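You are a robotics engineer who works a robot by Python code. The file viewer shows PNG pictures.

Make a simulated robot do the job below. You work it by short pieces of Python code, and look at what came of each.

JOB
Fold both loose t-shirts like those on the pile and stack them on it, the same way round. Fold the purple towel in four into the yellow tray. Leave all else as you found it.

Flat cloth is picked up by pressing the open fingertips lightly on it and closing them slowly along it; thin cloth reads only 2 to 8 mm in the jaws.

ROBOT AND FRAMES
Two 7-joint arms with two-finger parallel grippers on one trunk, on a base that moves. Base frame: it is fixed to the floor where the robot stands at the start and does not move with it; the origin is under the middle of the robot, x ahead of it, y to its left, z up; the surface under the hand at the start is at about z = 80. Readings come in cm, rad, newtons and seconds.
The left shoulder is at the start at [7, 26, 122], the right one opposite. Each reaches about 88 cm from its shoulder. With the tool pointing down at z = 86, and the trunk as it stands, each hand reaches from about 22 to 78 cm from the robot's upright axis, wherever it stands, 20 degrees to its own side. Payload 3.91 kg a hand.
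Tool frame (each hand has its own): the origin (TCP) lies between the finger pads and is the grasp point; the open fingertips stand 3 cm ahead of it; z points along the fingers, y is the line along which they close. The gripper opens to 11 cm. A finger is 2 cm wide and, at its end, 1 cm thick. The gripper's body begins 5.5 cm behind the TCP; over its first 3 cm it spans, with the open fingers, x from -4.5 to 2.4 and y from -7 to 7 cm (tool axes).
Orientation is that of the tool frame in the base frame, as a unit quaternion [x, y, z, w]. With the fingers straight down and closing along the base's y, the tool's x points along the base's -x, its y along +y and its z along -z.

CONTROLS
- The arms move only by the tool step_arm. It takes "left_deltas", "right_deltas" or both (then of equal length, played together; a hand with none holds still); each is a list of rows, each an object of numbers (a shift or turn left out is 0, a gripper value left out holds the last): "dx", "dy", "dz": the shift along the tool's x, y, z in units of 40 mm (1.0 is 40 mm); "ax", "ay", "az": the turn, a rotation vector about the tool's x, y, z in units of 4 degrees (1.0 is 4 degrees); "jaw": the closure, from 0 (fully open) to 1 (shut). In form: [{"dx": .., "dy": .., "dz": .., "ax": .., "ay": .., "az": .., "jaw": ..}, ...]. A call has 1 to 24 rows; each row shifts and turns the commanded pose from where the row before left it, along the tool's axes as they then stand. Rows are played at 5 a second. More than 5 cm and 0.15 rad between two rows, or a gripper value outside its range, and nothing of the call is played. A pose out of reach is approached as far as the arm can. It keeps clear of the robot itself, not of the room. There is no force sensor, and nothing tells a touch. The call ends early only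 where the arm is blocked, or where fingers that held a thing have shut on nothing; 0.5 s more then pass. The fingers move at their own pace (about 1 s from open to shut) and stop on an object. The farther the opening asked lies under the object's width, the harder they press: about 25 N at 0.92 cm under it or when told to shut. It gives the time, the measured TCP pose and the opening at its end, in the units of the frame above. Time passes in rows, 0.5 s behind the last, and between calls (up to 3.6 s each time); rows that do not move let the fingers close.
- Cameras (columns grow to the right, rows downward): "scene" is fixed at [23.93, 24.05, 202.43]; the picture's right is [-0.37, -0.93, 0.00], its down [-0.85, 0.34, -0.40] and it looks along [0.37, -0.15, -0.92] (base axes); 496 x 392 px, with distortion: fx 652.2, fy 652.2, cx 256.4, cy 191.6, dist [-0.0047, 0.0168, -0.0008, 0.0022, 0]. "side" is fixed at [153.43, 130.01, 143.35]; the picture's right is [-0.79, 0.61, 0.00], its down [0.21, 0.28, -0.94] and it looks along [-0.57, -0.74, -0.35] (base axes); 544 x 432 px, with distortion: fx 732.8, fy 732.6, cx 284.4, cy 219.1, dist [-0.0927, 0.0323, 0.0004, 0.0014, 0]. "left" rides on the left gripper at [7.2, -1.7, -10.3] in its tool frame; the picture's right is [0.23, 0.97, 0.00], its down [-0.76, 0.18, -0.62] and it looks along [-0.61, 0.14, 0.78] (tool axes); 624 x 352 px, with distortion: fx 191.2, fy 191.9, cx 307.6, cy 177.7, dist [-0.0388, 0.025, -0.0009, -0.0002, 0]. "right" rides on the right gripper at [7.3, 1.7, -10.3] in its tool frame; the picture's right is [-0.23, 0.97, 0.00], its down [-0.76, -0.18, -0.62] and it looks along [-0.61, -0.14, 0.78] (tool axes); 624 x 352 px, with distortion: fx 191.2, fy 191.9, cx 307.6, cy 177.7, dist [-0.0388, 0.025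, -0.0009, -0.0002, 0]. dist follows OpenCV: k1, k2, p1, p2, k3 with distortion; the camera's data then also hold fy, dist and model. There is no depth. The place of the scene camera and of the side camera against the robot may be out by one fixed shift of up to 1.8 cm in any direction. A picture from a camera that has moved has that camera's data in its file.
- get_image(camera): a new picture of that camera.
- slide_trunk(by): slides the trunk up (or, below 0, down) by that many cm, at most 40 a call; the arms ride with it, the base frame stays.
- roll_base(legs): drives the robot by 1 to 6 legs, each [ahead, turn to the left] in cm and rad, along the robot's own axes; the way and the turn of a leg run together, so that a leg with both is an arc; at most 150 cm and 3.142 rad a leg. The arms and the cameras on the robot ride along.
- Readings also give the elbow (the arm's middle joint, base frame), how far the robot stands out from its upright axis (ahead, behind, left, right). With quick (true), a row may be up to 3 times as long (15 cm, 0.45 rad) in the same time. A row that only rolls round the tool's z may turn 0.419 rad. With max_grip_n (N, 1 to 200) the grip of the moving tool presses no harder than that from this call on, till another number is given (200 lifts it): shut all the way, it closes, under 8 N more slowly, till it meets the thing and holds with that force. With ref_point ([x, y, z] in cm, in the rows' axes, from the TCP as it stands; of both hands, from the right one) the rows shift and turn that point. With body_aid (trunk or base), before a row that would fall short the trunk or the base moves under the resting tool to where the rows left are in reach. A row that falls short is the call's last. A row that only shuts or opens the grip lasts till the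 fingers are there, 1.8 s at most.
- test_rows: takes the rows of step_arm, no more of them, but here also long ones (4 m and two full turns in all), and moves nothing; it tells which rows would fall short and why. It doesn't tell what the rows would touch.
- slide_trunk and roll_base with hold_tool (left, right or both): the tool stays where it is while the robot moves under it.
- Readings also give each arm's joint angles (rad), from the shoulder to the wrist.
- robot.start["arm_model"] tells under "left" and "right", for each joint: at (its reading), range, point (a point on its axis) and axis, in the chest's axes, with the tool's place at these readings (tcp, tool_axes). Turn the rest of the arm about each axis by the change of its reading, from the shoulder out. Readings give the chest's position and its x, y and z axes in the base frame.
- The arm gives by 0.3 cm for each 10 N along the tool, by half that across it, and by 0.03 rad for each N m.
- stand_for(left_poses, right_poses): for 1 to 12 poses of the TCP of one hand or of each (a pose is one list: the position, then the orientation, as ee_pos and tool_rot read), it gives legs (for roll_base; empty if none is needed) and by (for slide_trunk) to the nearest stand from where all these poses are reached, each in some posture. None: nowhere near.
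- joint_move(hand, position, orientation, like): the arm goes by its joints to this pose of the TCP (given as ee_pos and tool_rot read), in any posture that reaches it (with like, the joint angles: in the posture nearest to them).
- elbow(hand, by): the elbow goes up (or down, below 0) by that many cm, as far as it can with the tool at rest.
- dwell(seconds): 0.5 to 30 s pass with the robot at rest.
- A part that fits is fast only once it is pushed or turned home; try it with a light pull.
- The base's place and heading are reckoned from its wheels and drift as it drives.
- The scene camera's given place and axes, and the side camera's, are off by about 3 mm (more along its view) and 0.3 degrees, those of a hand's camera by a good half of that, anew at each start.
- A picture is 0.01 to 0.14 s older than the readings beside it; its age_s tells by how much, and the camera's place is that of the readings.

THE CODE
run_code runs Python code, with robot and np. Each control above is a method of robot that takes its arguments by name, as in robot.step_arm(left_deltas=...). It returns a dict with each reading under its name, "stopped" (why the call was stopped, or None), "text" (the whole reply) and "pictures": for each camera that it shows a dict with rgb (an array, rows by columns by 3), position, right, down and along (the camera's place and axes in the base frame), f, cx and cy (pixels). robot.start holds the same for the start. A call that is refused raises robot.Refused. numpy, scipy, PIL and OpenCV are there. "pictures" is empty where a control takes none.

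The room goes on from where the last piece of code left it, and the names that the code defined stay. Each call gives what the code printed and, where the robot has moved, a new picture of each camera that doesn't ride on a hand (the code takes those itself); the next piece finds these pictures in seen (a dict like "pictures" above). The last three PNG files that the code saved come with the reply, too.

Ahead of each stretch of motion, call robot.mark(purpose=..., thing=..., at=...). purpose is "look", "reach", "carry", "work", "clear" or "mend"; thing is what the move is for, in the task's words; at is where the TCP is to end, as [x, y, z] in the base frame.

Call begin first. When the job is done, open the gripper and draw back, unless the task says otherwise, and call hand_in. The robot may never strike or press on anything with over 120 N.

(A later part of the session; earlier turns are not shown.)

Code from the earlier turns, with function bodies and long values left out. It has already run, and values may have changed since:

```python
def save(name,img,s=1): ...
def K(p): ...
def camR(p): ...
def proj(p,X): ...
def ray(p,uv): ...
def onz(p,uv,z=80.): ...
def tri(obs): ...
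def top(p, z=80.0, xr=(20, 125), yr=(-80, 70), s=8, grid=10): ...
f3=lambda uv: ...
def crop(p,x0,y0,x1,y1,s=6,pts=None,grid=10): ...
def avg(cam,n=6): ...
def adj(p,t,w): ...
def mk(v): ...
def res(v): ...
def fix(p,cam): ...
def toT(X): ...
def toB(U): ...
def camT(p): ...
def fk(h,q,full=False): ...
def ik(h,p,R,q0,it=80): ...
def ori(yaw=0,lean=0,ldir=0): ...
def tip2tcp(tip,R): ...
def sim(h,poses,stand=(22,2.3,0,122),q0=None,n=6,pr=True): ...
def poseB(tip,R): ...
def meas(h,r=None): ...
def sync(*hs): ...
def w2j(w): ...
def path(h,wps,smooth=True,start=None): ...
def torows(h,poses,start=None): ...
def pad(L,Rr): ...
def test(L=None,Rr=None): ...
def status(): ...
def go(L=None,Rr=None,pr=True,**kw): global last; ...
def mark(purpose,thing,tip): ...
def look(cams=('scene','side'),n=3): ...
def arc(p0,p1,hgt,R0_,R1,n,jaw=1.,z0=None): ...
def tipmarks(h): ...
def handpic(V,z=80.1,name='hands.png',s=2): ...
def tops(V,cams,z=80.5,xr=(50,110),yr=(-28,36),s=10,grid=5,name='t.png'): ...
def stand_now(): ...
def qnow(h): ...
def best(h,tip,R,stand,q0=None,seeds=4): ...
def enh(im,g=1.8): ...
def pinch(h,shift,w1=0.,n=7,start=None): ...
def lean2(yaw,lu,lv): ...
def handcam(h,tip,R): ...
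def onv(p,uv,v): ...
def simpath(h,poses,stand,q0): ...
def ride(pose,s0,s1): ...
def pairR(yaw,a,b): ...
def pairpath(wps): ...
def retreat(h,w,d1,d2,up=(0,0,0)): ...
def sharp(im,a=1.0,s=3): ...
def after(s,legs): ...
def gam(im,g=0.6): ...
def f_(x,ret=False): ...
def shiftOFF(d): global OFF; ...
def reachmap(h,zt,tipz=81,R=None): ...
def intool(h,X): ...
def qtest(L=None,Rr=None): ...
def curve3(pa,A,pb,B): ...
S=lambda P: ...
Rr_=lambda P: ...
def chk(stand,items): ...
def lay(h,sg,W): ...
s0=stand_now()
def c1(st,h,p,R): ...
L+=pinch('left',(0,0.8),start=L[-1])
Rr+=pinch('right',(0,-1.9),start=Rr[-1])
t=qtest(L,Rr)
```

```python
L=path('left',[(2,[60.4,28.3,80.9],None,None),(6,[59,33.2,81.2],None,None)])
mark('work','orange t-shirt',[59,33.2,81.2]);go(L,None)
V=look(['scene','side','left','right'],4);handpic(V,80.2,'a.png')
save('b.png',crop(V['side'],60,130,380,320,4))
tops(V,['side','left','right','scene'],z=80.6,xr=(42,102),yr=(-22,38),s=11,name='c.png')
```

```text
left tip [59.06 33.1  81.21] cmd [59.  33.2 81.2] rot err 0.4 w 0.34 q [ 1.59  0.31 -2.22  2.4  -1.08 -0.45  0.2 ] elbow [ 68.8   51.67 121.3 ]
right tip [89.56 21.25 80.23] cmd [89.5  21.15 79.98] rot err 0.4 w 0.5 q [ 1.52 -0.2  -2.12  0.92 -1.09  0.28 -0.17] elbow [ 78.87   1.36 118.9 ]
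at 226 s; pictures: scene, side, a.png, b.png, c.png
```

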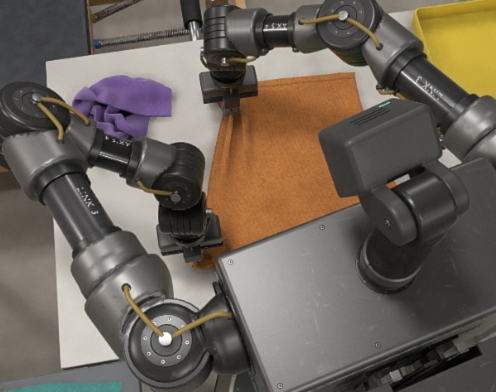

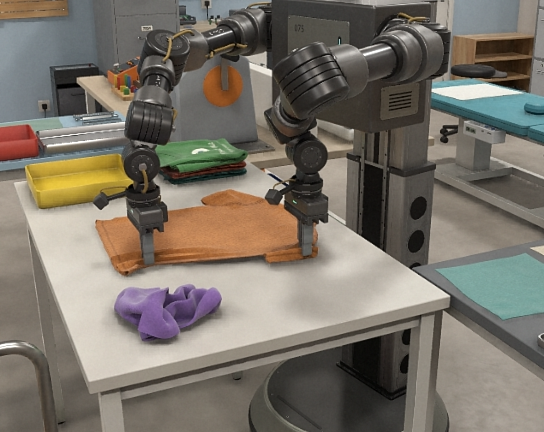

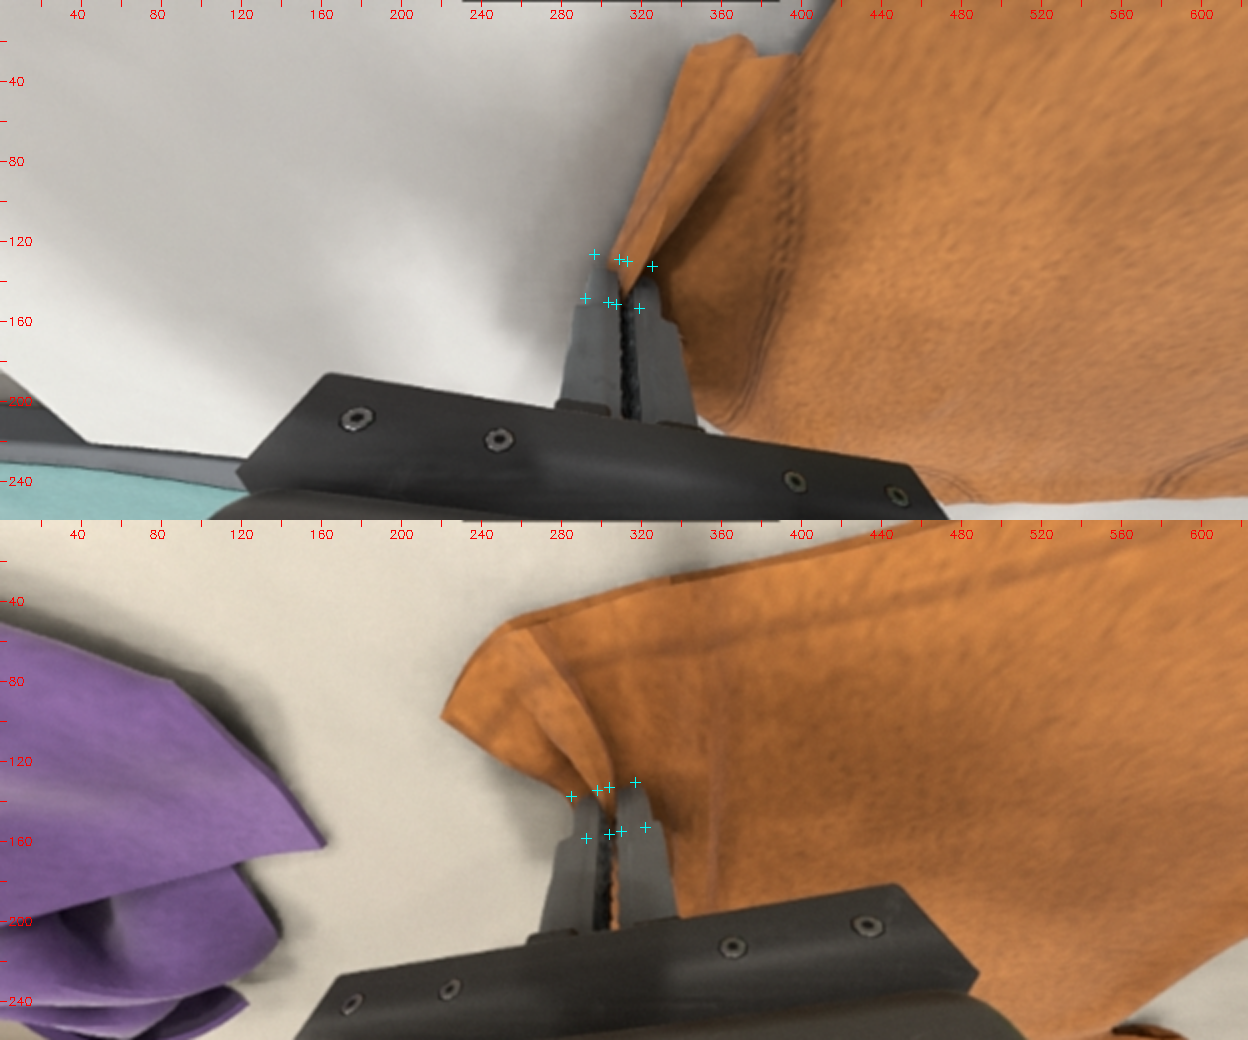

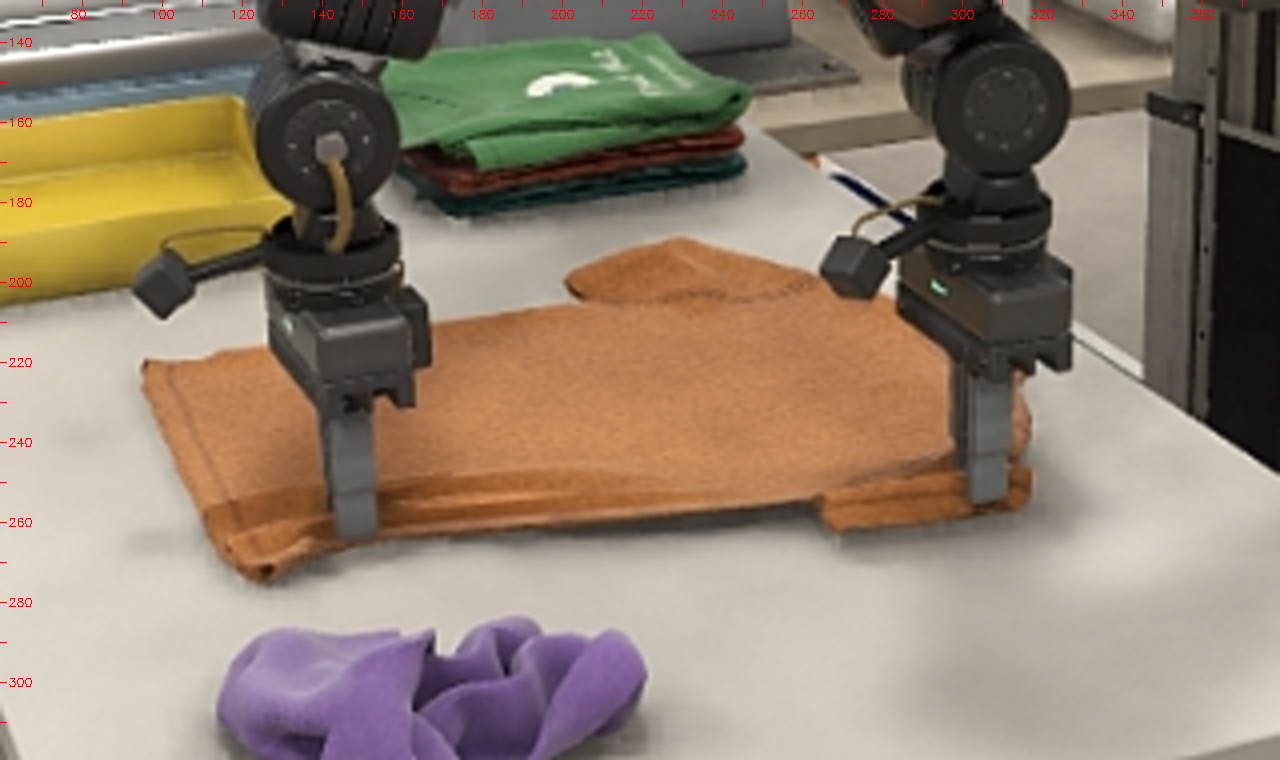

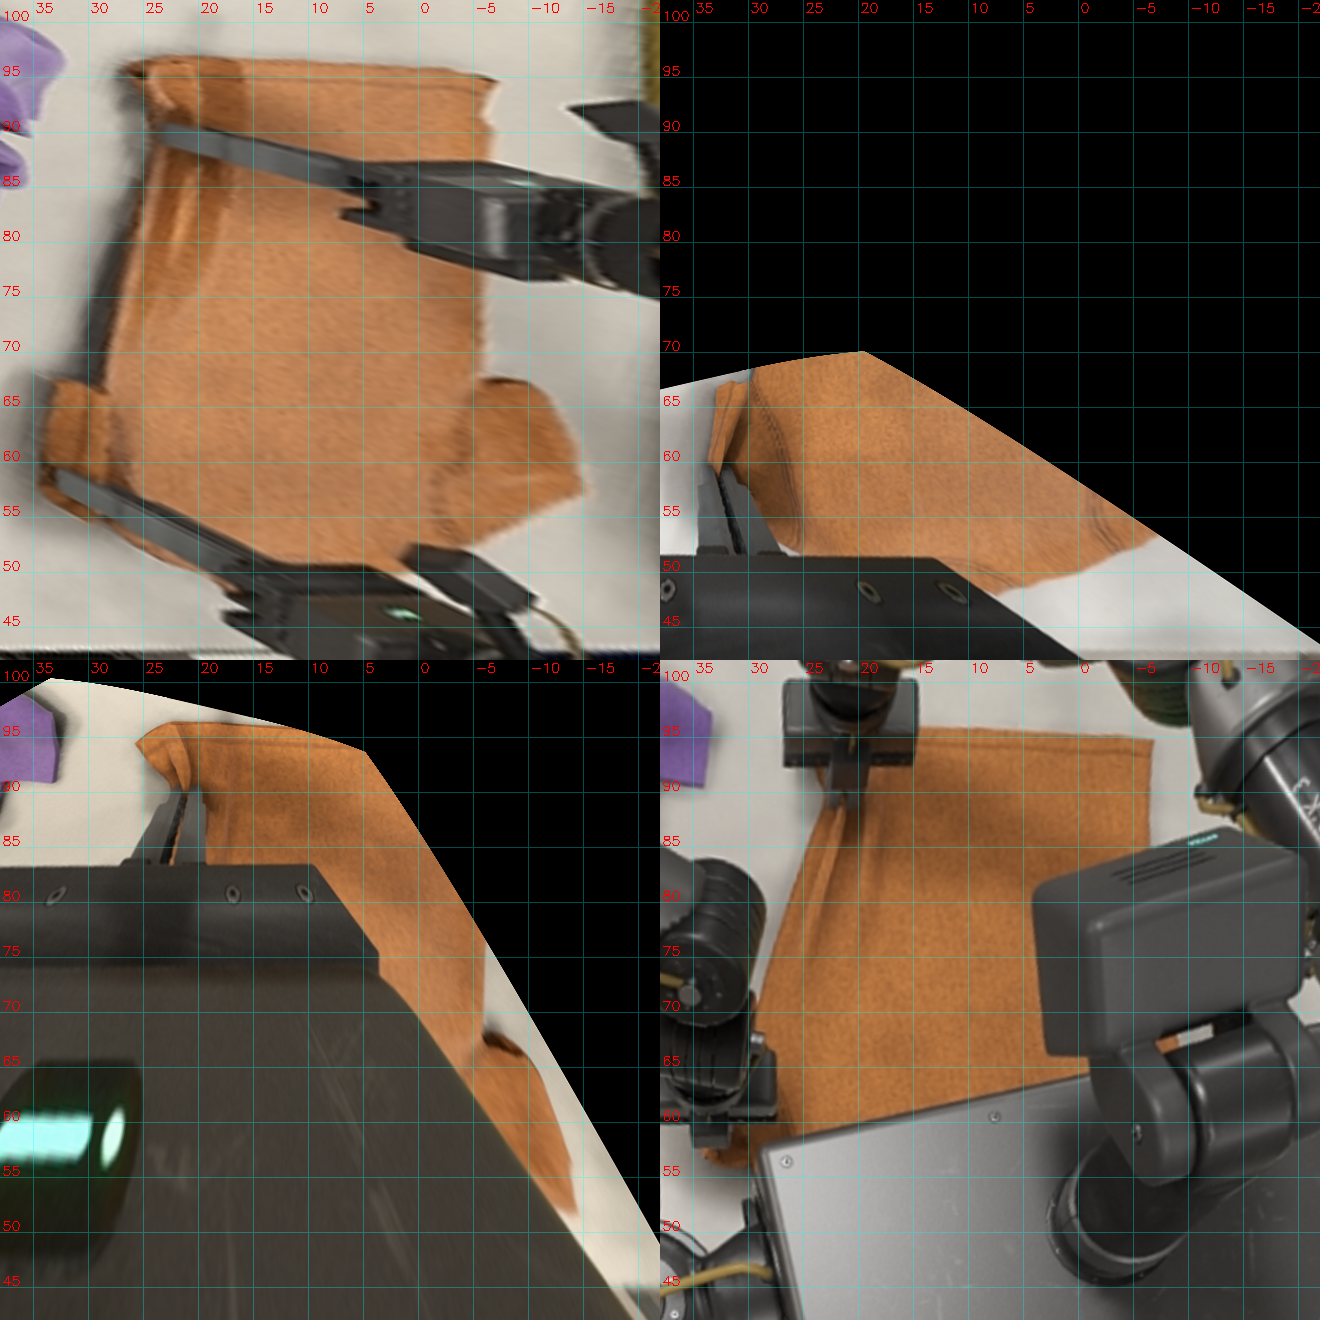

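```python
s0=stand_now()
AL=arc([59,33.2,81.2],[58.1,8.4,82.0],9.3,ori(-180),lean2(-182,0,24),16)
AR=arc([89.5,21.15,80.2],[89.4,17.4,81.6],2.4,ori(-180),lean2(-182,0,38),16)
for hd in (11.7,-8,-10):
    st=(s0[0],s0[1],hd,s0[3])
    print(hd,'L',[c1(st,'left',p,R) for p,R,j in AL[5::2]+AL[-1:]],'R',[c1(st,'right',p,R) for p,R,j in AR[5::2]+AR[-1:]])
print(qtest(AL[:10],AR[:10]))
for a,b in zip(AL,AR): print(np.round(a[0],1),np.round(b[0],1))
```

```text
11.7 L [0.0, 0.0, 0.3, 3.2, 5.0, 5.8, 5.8] R [0.0, 0.0, 0.0, 0.0, 0.0, 0.0, 0.0]
-8 L [5.7, 2.7, 0.0, 0.0, 0.1, 0.8, 0.8] R [2.6, 0.4, 0.0, 0.0, 0.0, 0.0, 0.0]
-10 L [6.4, 3.3, 0.0, 0.0, 0.0, 0.3, 0.3] R [4.7, 1.3, 0.0, 0.0, 0.0, 0.0, 0.0]
every row is in reach
[59.  33.1 82.4] [89.5 21.1 80.5]
[59.  32.7 83.9] [89.5 21.1 80.9]
[59.  31.9 85.5] [89.5 20.9 81.4]
[58.9 30.5 87. ] [89.5 20.7 81.8]
[58.8 28.7 88.5] [89.5 20.5 82.3]
[58.8 26.4 89.7] [89.5 20.1 82.7]
[58.7 23.7 90.6] [89.5 19.7 83.1]
[58.6 20.8 90.9] [89.4 19.3 83.3]
[58.4 17.9 90.7] [89.4 18.8 83.4]
[58.3 15.2 90.1] [89.4 18.4 83.4]
[58.3 12.9 89. ] [89.4 18.1 83.2]
[58.2 11.1 87.7] [89.4 17.8 82.9]
[58.1  9.7 86.2] [89.4 17.6 82.6]
[58.1  8.9 84.6] [89.4 17.5 82.3]
[58.1  8.5 83.2] [89.4 17.4 81.9]
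[58.1  8.4 82. ] [89.4 17.4 81.6]
at 226 s; pictures: scene, side
```

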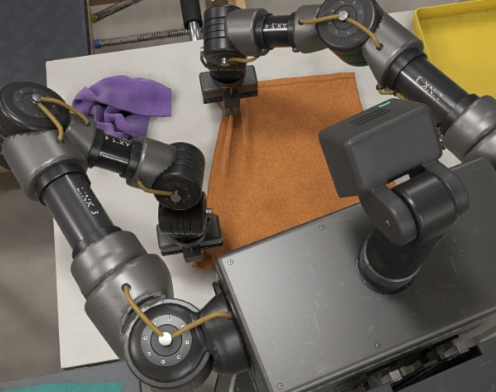

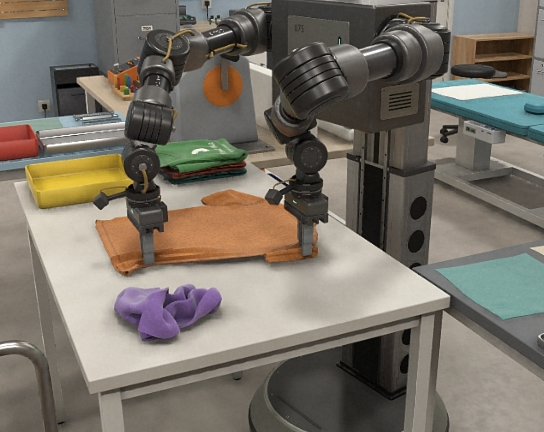

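```python
AL=arc([59,33.2,81.2],[58.1,8.4,82.0],9.3,ori(-180),lean2(-182,0,21),16)
mark('work','orange t-shirt',[58.1,8.4,82]);ok=go(AL[:10],AR[:10])
if ok:
    last=robot.roll_base(legs=[[0,np.radians(-21.5)]],hold_tool='both');print(last['stopped']);sync();status();print(np.round(stand_now(),1))
    t=qtest(AL[10:],AR[10:]);print(t)
    V=look(['side','left','right'],3);handpic(V,80.2,'a.png');save('b.png',crop(V['side'],60,130,380,320,4))
```

```text
left tip [58.42 15.07 90.06] cmd [58.35 15.22 90.09] rot err 0.2 w 0.32 q [ 1.88 -0.41 -1.93  2.18 -1.19  0.13  0.73] elbow [ 69.76  24.26 131.5 ]
right tip [89.47 18.39 83.35] cmd [89.43 18.43 83.36] rot err 0.3 w 0.46 q [ 1.5   0.27 -1.9   1.45 -0.79  0.06 -0.16] elbow [ 82.88 -15.47 118.6 ]
None
left tip [58.45 15.1  90.1 ] cmd [58.45 15.1  90.1 ] rot err 0.0 w 0.32 q [ 1.84 -0.21 -1.99  2.48 -1.15  0.02  1.18] elbow [ 77.47  15.99 130.7 ]
right tip [89.53 18.17 83.29] cmd [89.53 18.17 83.29] rot err 0.0 w 0.46 q [ 1.47 -0.34 -2.    0.79 -0.83  0.41 -0.41] elbow [ 71.88  -9.44 117.5 ]
[ 32.4   9.  -10.1 122.3]
every row is in reach
at 232 s; pictures: scene, side, a.png, b.png
```

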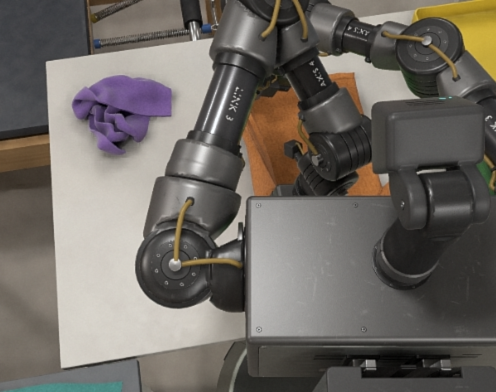

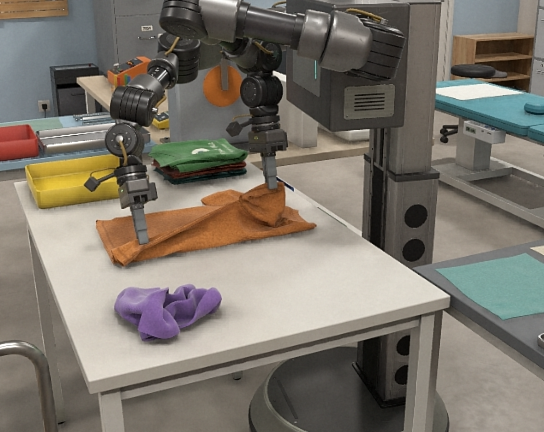

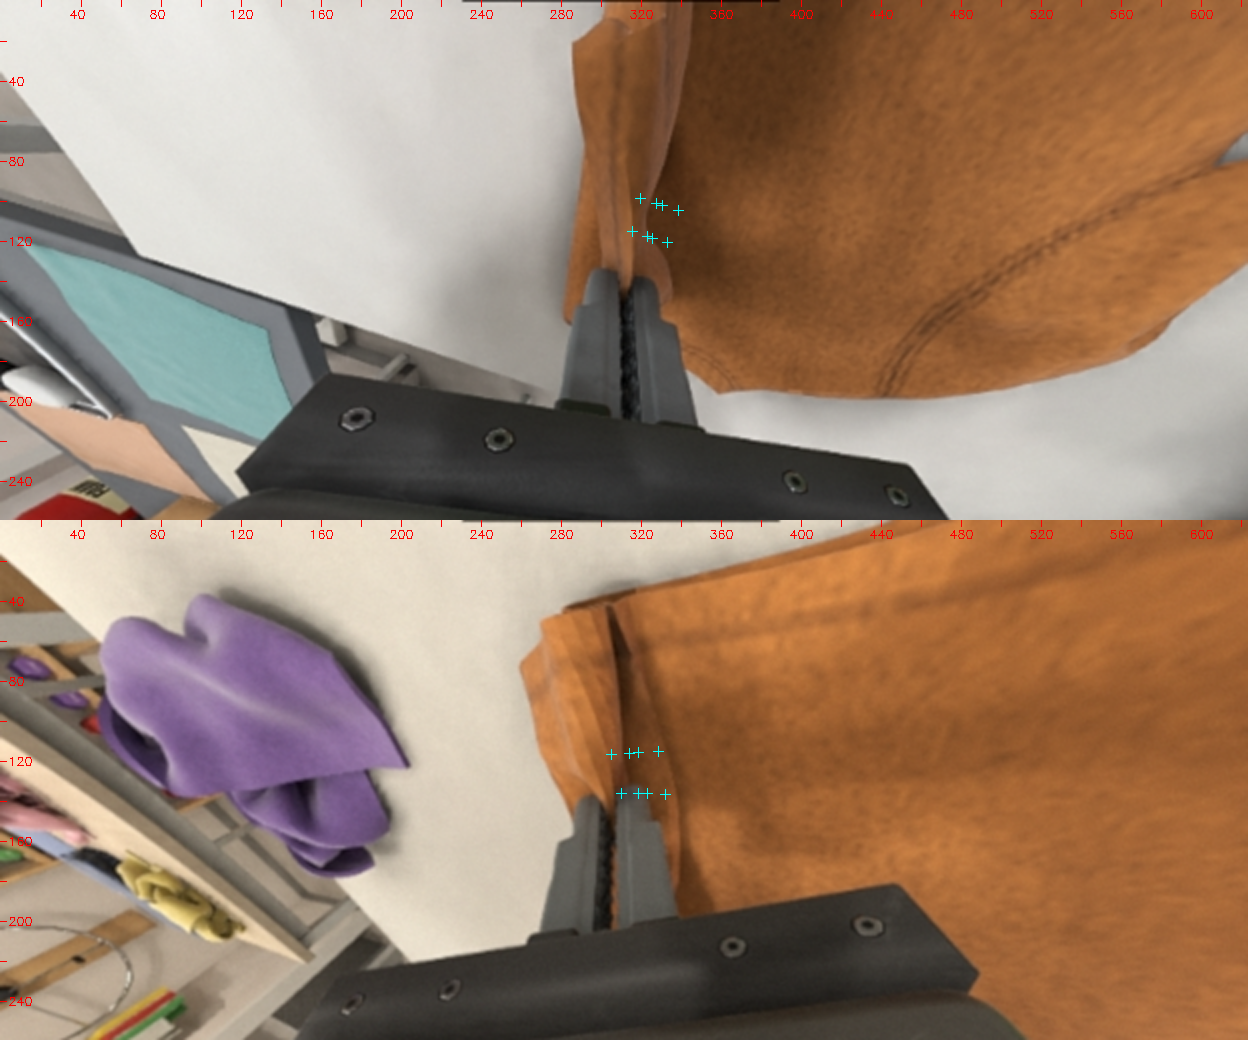

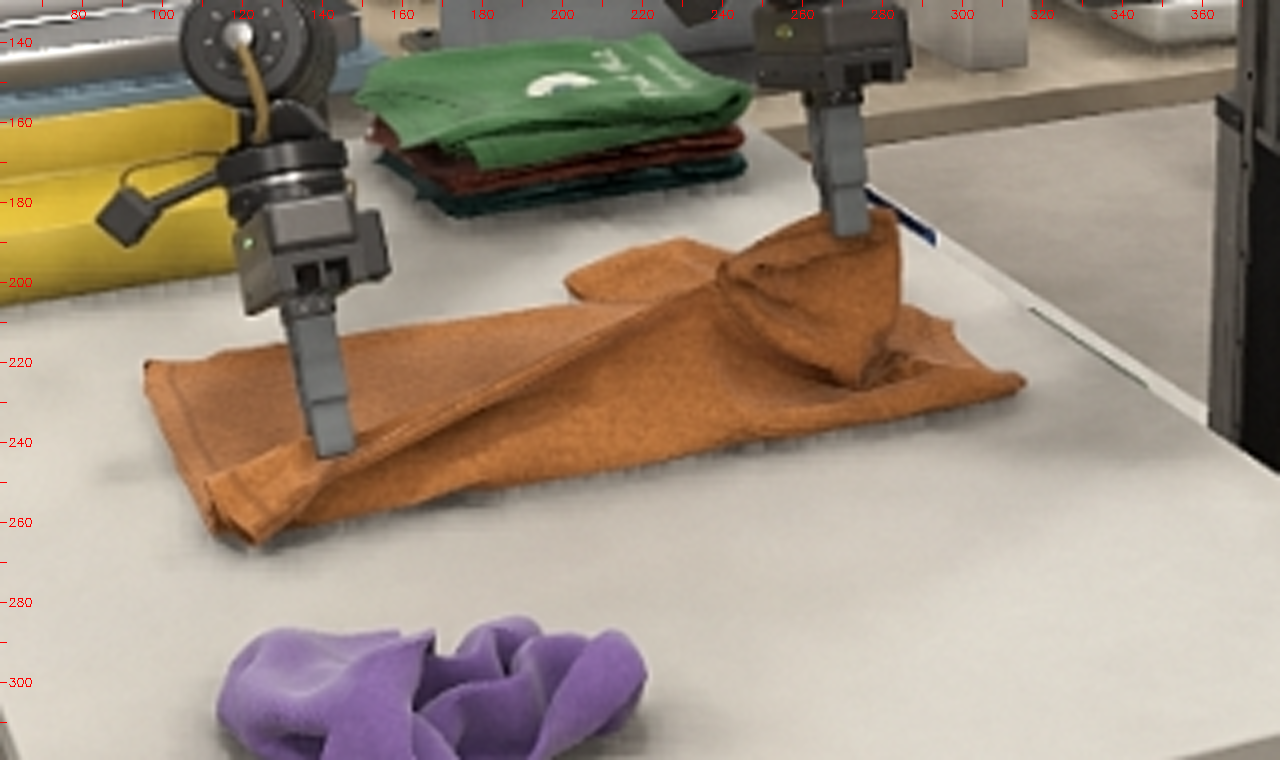

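```python
go(AL[10:],AR[10:])
V=look(['scene','side','left','right'],4);handpic(V,80.2,'a.png')
save('b.png',crop(V['side'],60,130,380,320,4))
tops(V,['side','left','right','scene'],z=80.7,xr=(42,102),yr=(-22,38),s=11,name='c.png')
```

```text
left tip [58.07  8.37 81.95] cmd [58.1  8.4 82. ] rot err 0.4 w 0.32 q [ 1.6  -0.41 -2.11  2.03 -1.26  0.1   0.96] elbow [ 74.44   9.62 121.8 ]
right tip [89.38 17.39 81.57] cmd [89.4 17.4 81.6] rot err 0.3 w 0.48 q [ 1.36 -0.16 -1.89  0.92 -0.66  0.38 -0.49] elbow [ 72.12 -15.83 113.5 ]
at 234 s; pictures: scene, side, a.png, b.png, c.png
```

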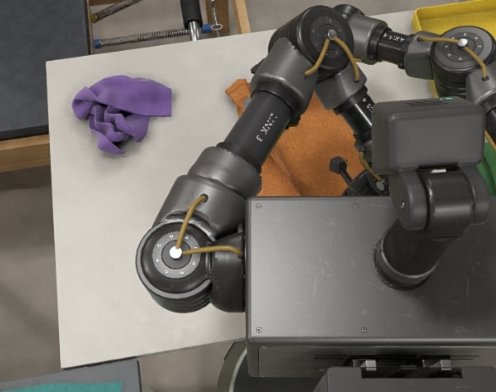

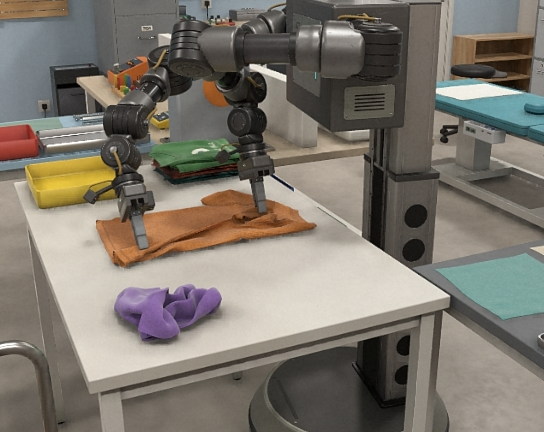

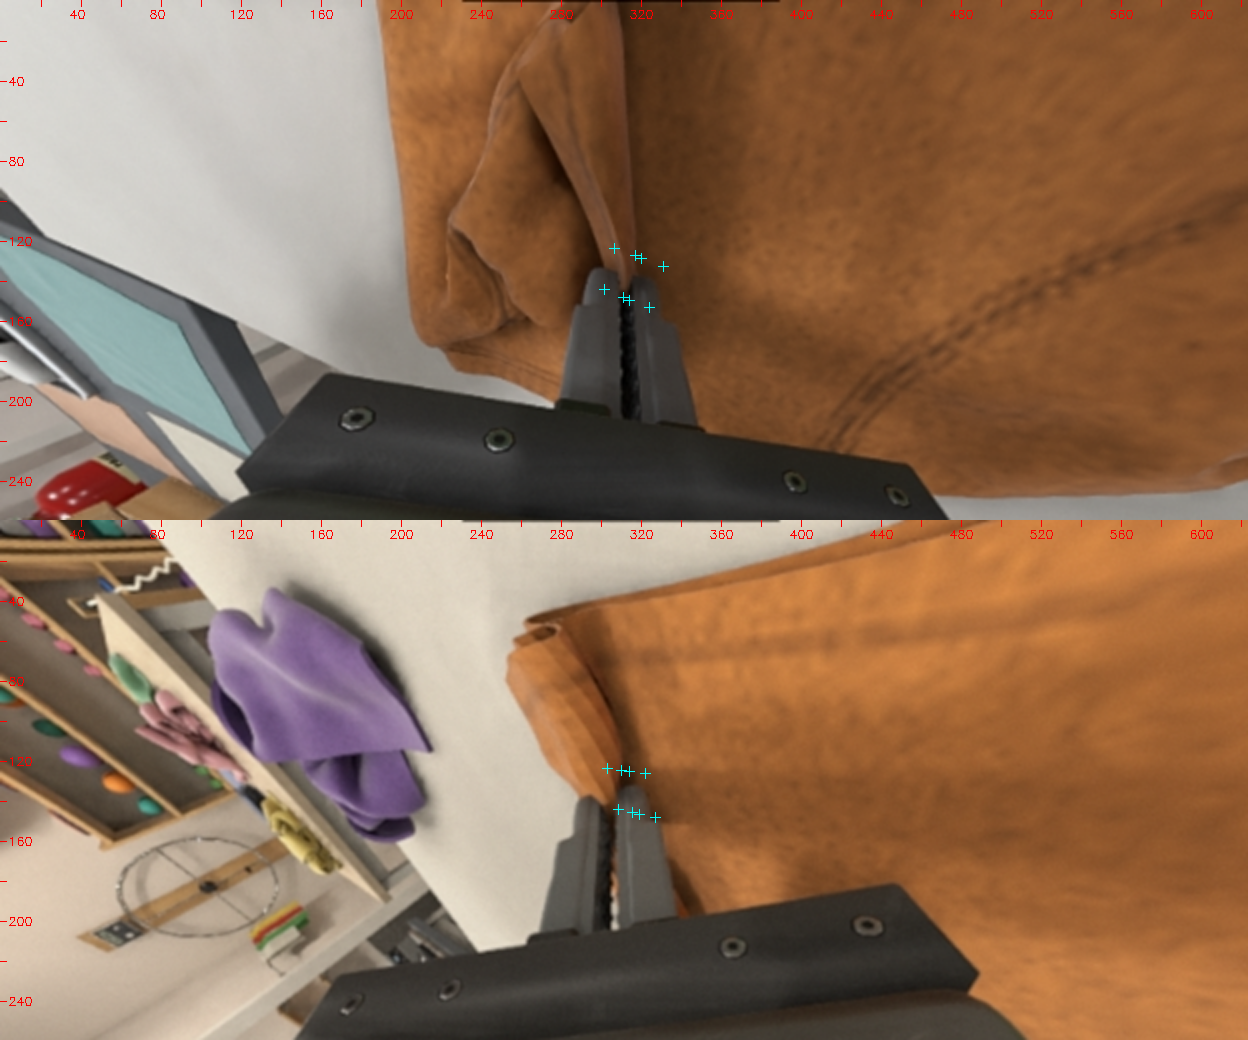

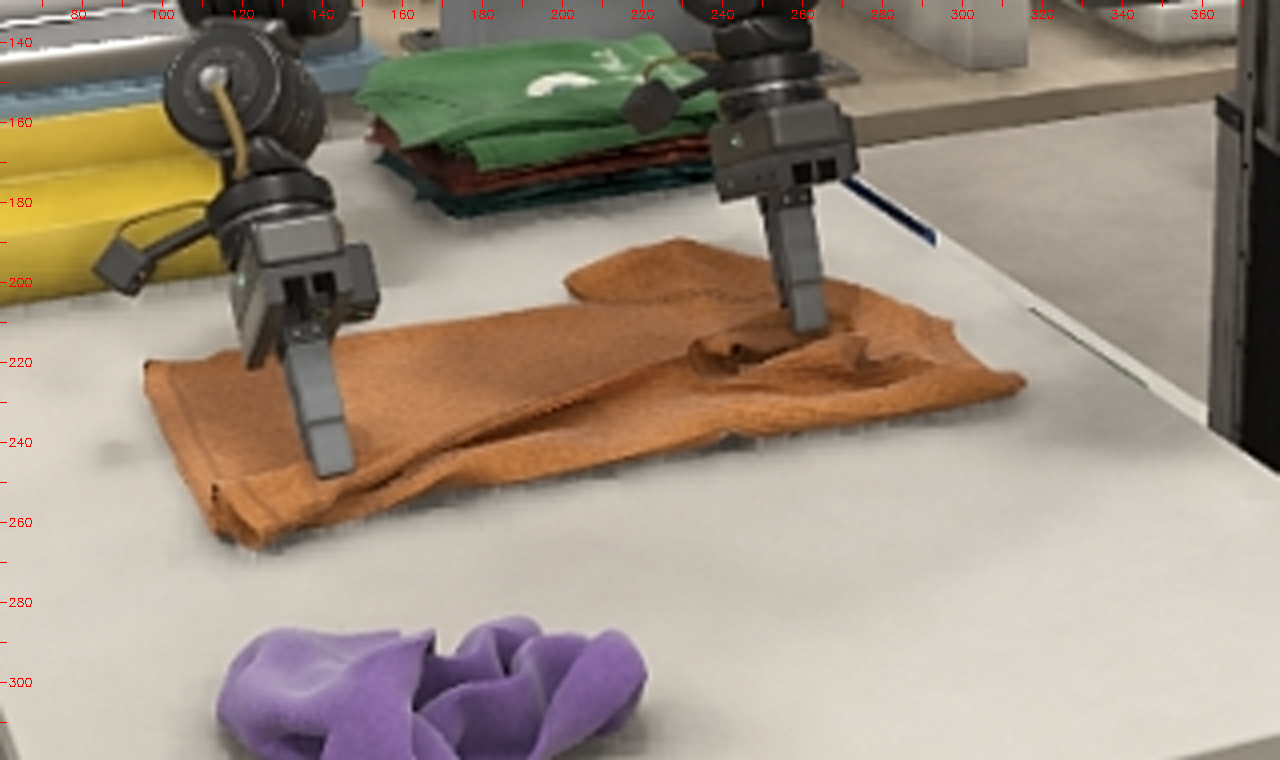

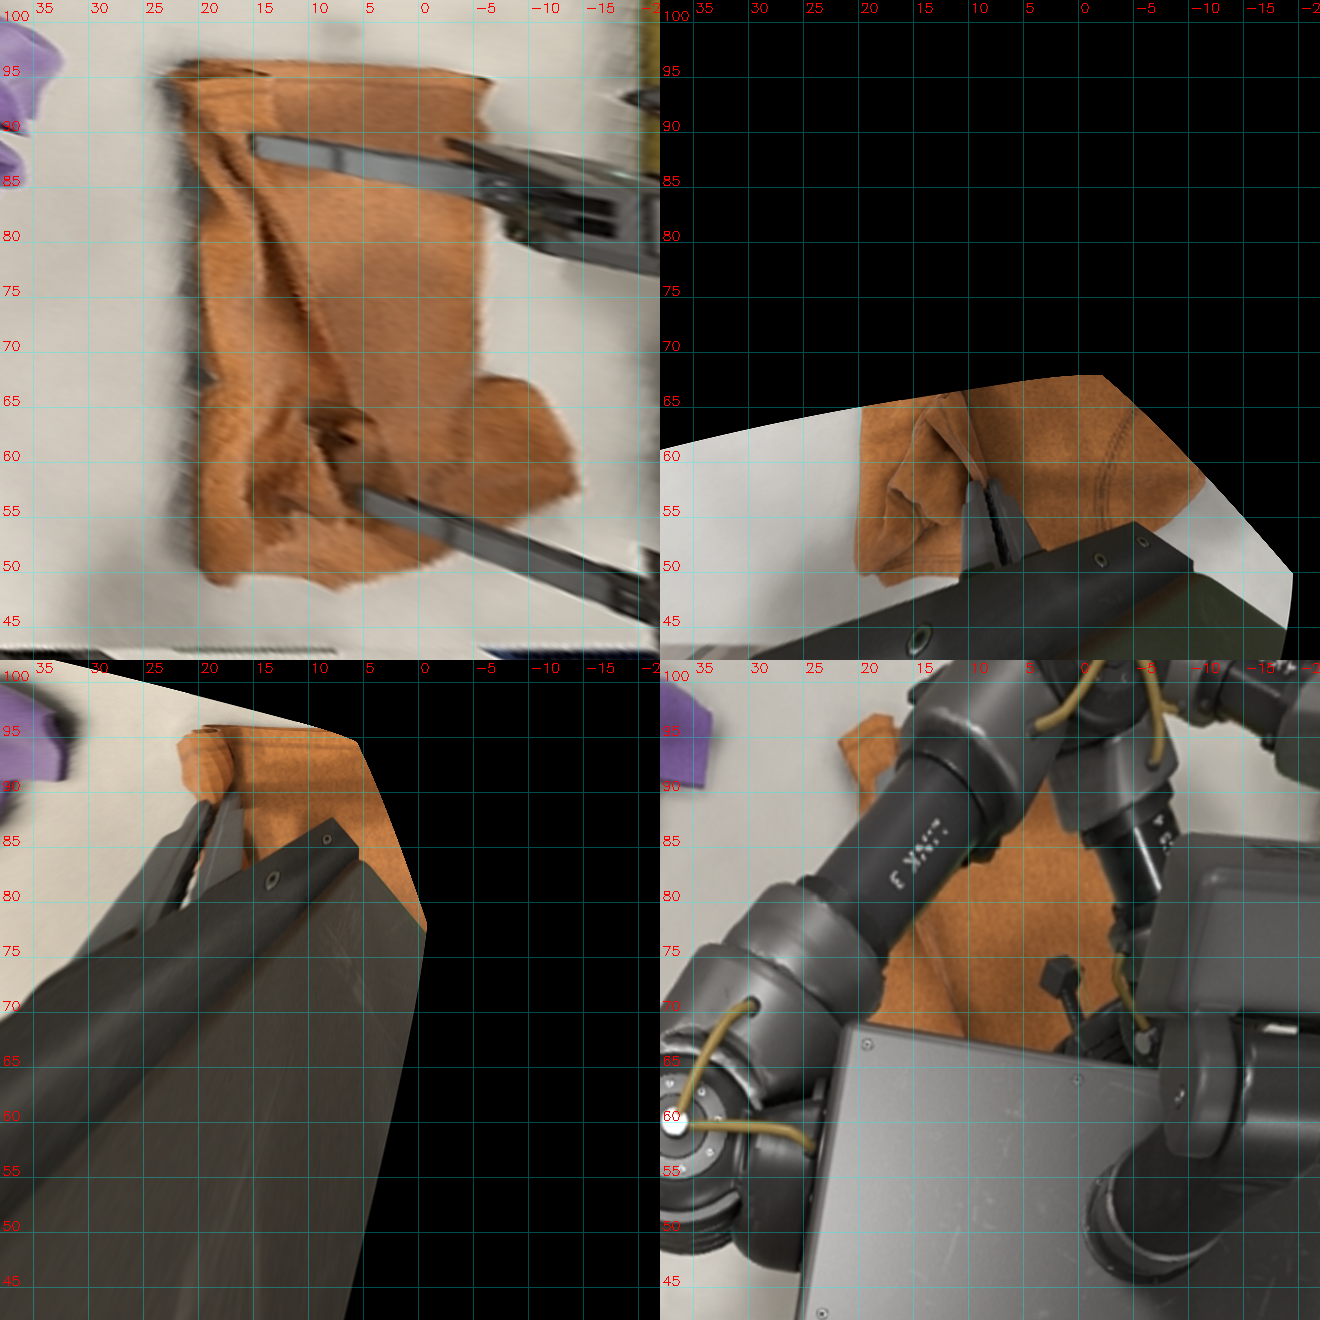

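```python
L=path('left',[(3,[58.2,12.0,86],lean2(-182,0,18),None),(3,[58.2,17.2,88],lean2(-182,0,16),None),(3,[58,14,85.3],lean2(-182,0,21),None),(4,[57.8,10.6,82.0],lean2(-182,0,25),None)])
t=qtest(L,None);print(t)
if 'every row is in reach' in t:
    mark('mend','orange t-shirt',[57.8,10.6,82]);go(L,None)
    V=look(['scene','side','left','right'],4);handpic(V,80.2,'a.png')
    save('b.png',crop(V['side'],60,130,380,320,4))
    tops(V,['side','left'],z=80.7,xr=(42,102),yr=(-22,38),s=11,name='c.png')
```

```text
every row is in reach
left tip [57.81 10.61 82.  ] cmd [57.8 10.6 82. ] rot err 0.4 w 0.32 q [ 1.58 -0.41 -2.12  2.05 -1.3   0.13  0.98] elbow [ 74.54   9.64 121.  ]
right tip [89.39 17.38 81.61] cmd [89.4 17.4 81.6] rot err 0.2 w 0.46 q [ 1.36 -0.16 -1.89  0.92 -0.66  0.38 -0.49] elbow [ 72.14 -15.93 113.5 ]
at 237 s; pictures: scene, side, a.png, b.png, c.png
```

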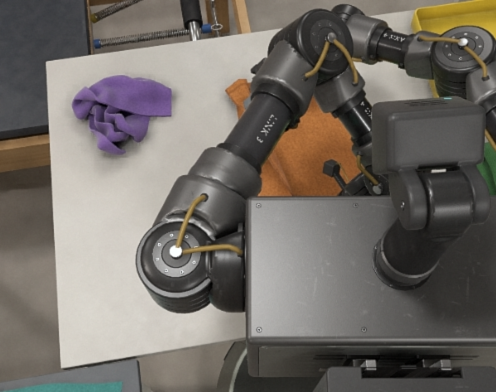

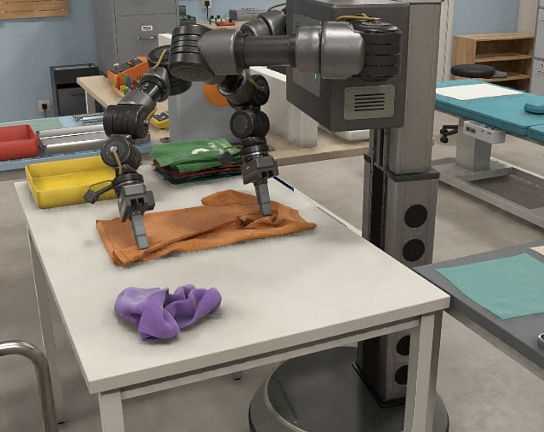

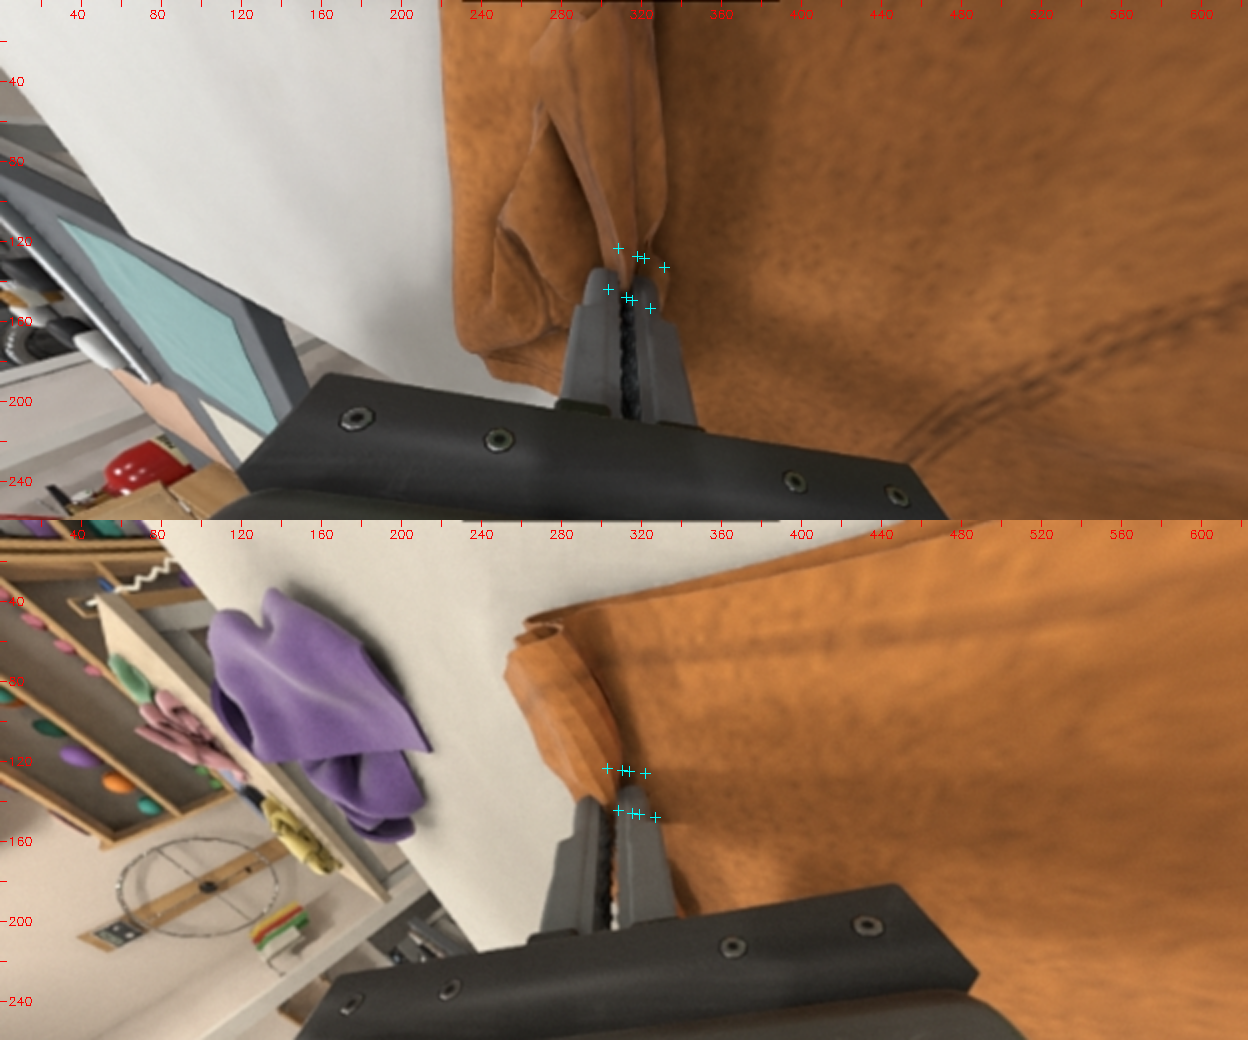

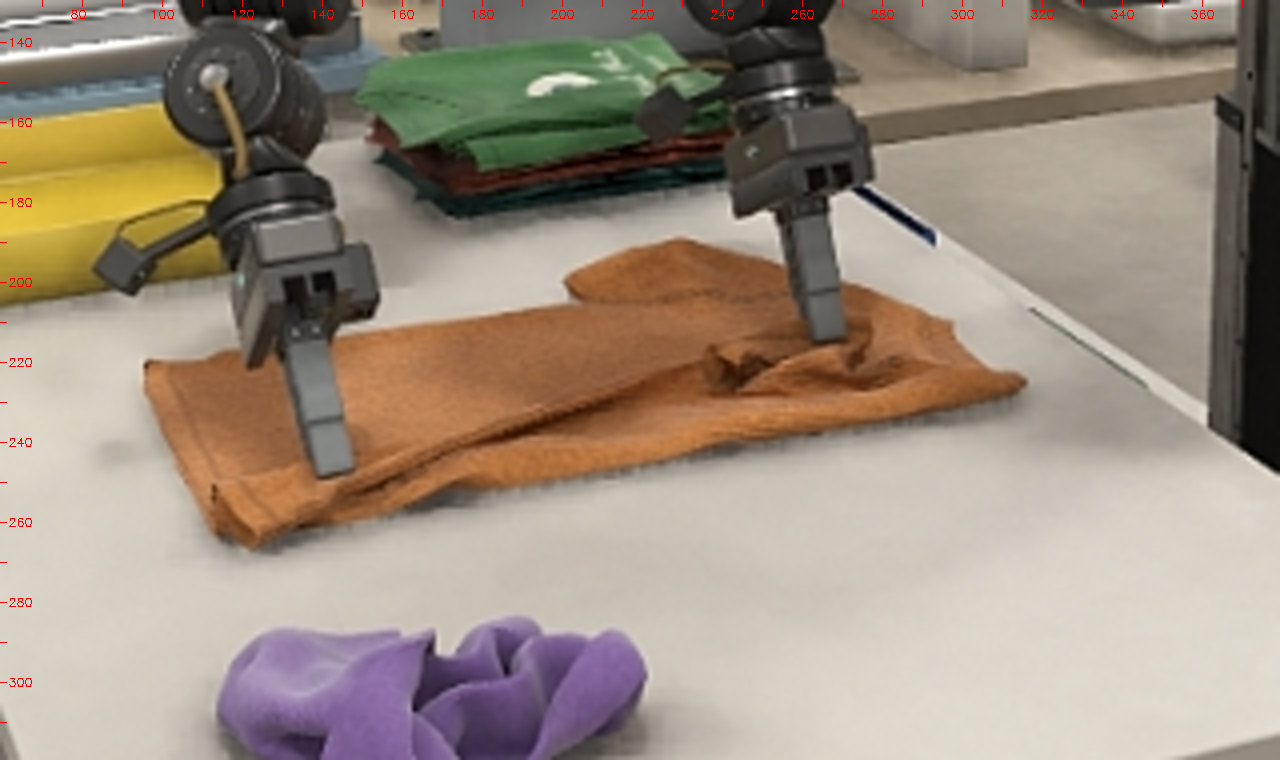

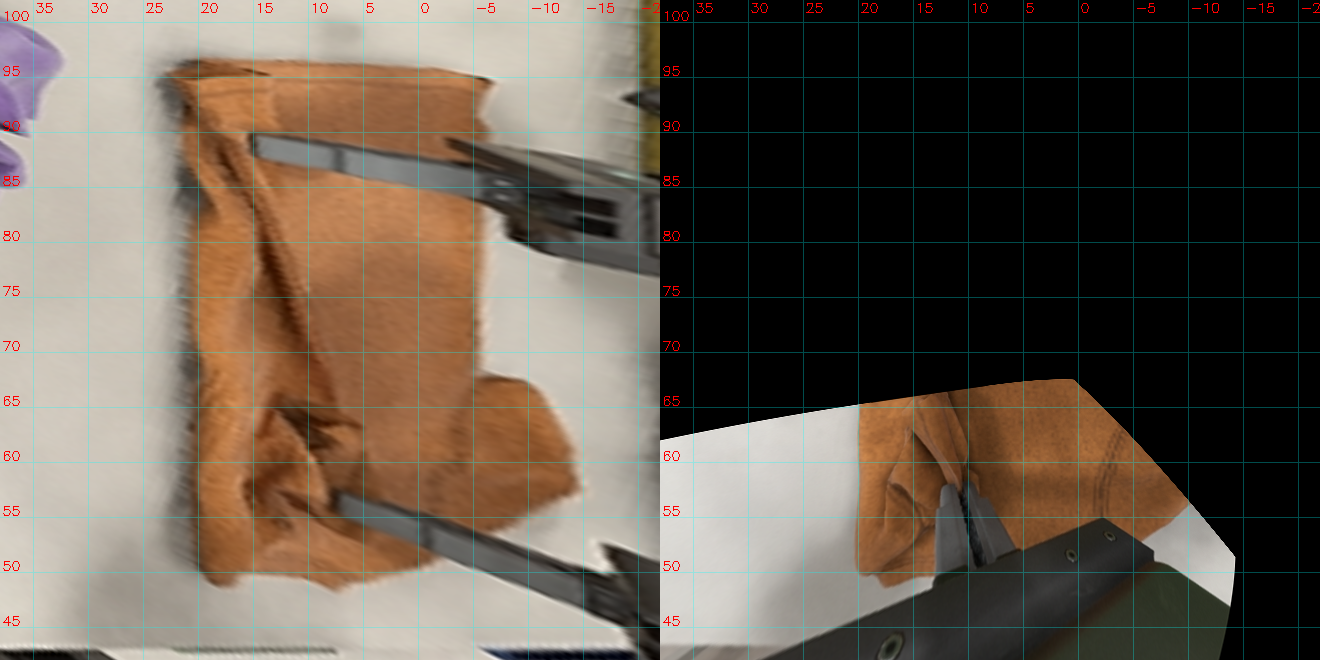

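```python
L=path('left',[(4,[57.8,8.4,82.0],lean2(-182,0,22),None)])
Rr=path('right',[(4,[89.4,16.9,81.6],lean2(-182,0,42),None)])
def rel(h,st,w,d1,d2,up=(0,0,0),R2=None):
    p,R=st[:2];z=R[:,2]
    return path(h,[(2,p-z*0.2+[0,0,0.1],None,2.2),(3,p-z*d1+[0,0,0.2],None,w),(3,p-z*d2+np.array(up),R2,None)],start=st)
L+=rel('left',L[-1],4,2,4,(0,1,1),lean2(-182,0,12));Rr+=rel('right',Rr[-1],4,2.5,4,(0,2,1.5),lean2(-182,0,30))
t=qtest(L,Rr);print(t)
if 'every row is in reach' in t:
    mark('clear','orange t-shirt',L[-1][0]);go(L,Rr)
    V=look(['scene','side','left','right'],4);handpic(V,80.2,'a.png')
    save('b.png',crop(V['side'],60,130,380,320,4))
    tops(V,['side','left','right','scene'],z=80.7,xr=(42,102),yr=(-22,38),s=11,name='c.png')
```

```text
every row is in reach
left tip [57.76  7.82 86.72] cmd [57.8   7.9  86.71] rot err 0.0 w 4.02 q [ 1.71 -0.32 -1.97  2.23 -1.23  0.03  1.06] elbow [ 76.13  12.23 126.1 ]
right tip [89.39 16.19 86.13] cmd [89.4  16.22 86.07] rot err 0.3 w 4.04 q [ 1.49 -0.18 -1.89  0.99 -0.8   0.35 -0.4 ] elbow [ 72.92 -15.25 118.5 ]
at 240 s; pictures: scene, side, a.png, b.png, c.png
```

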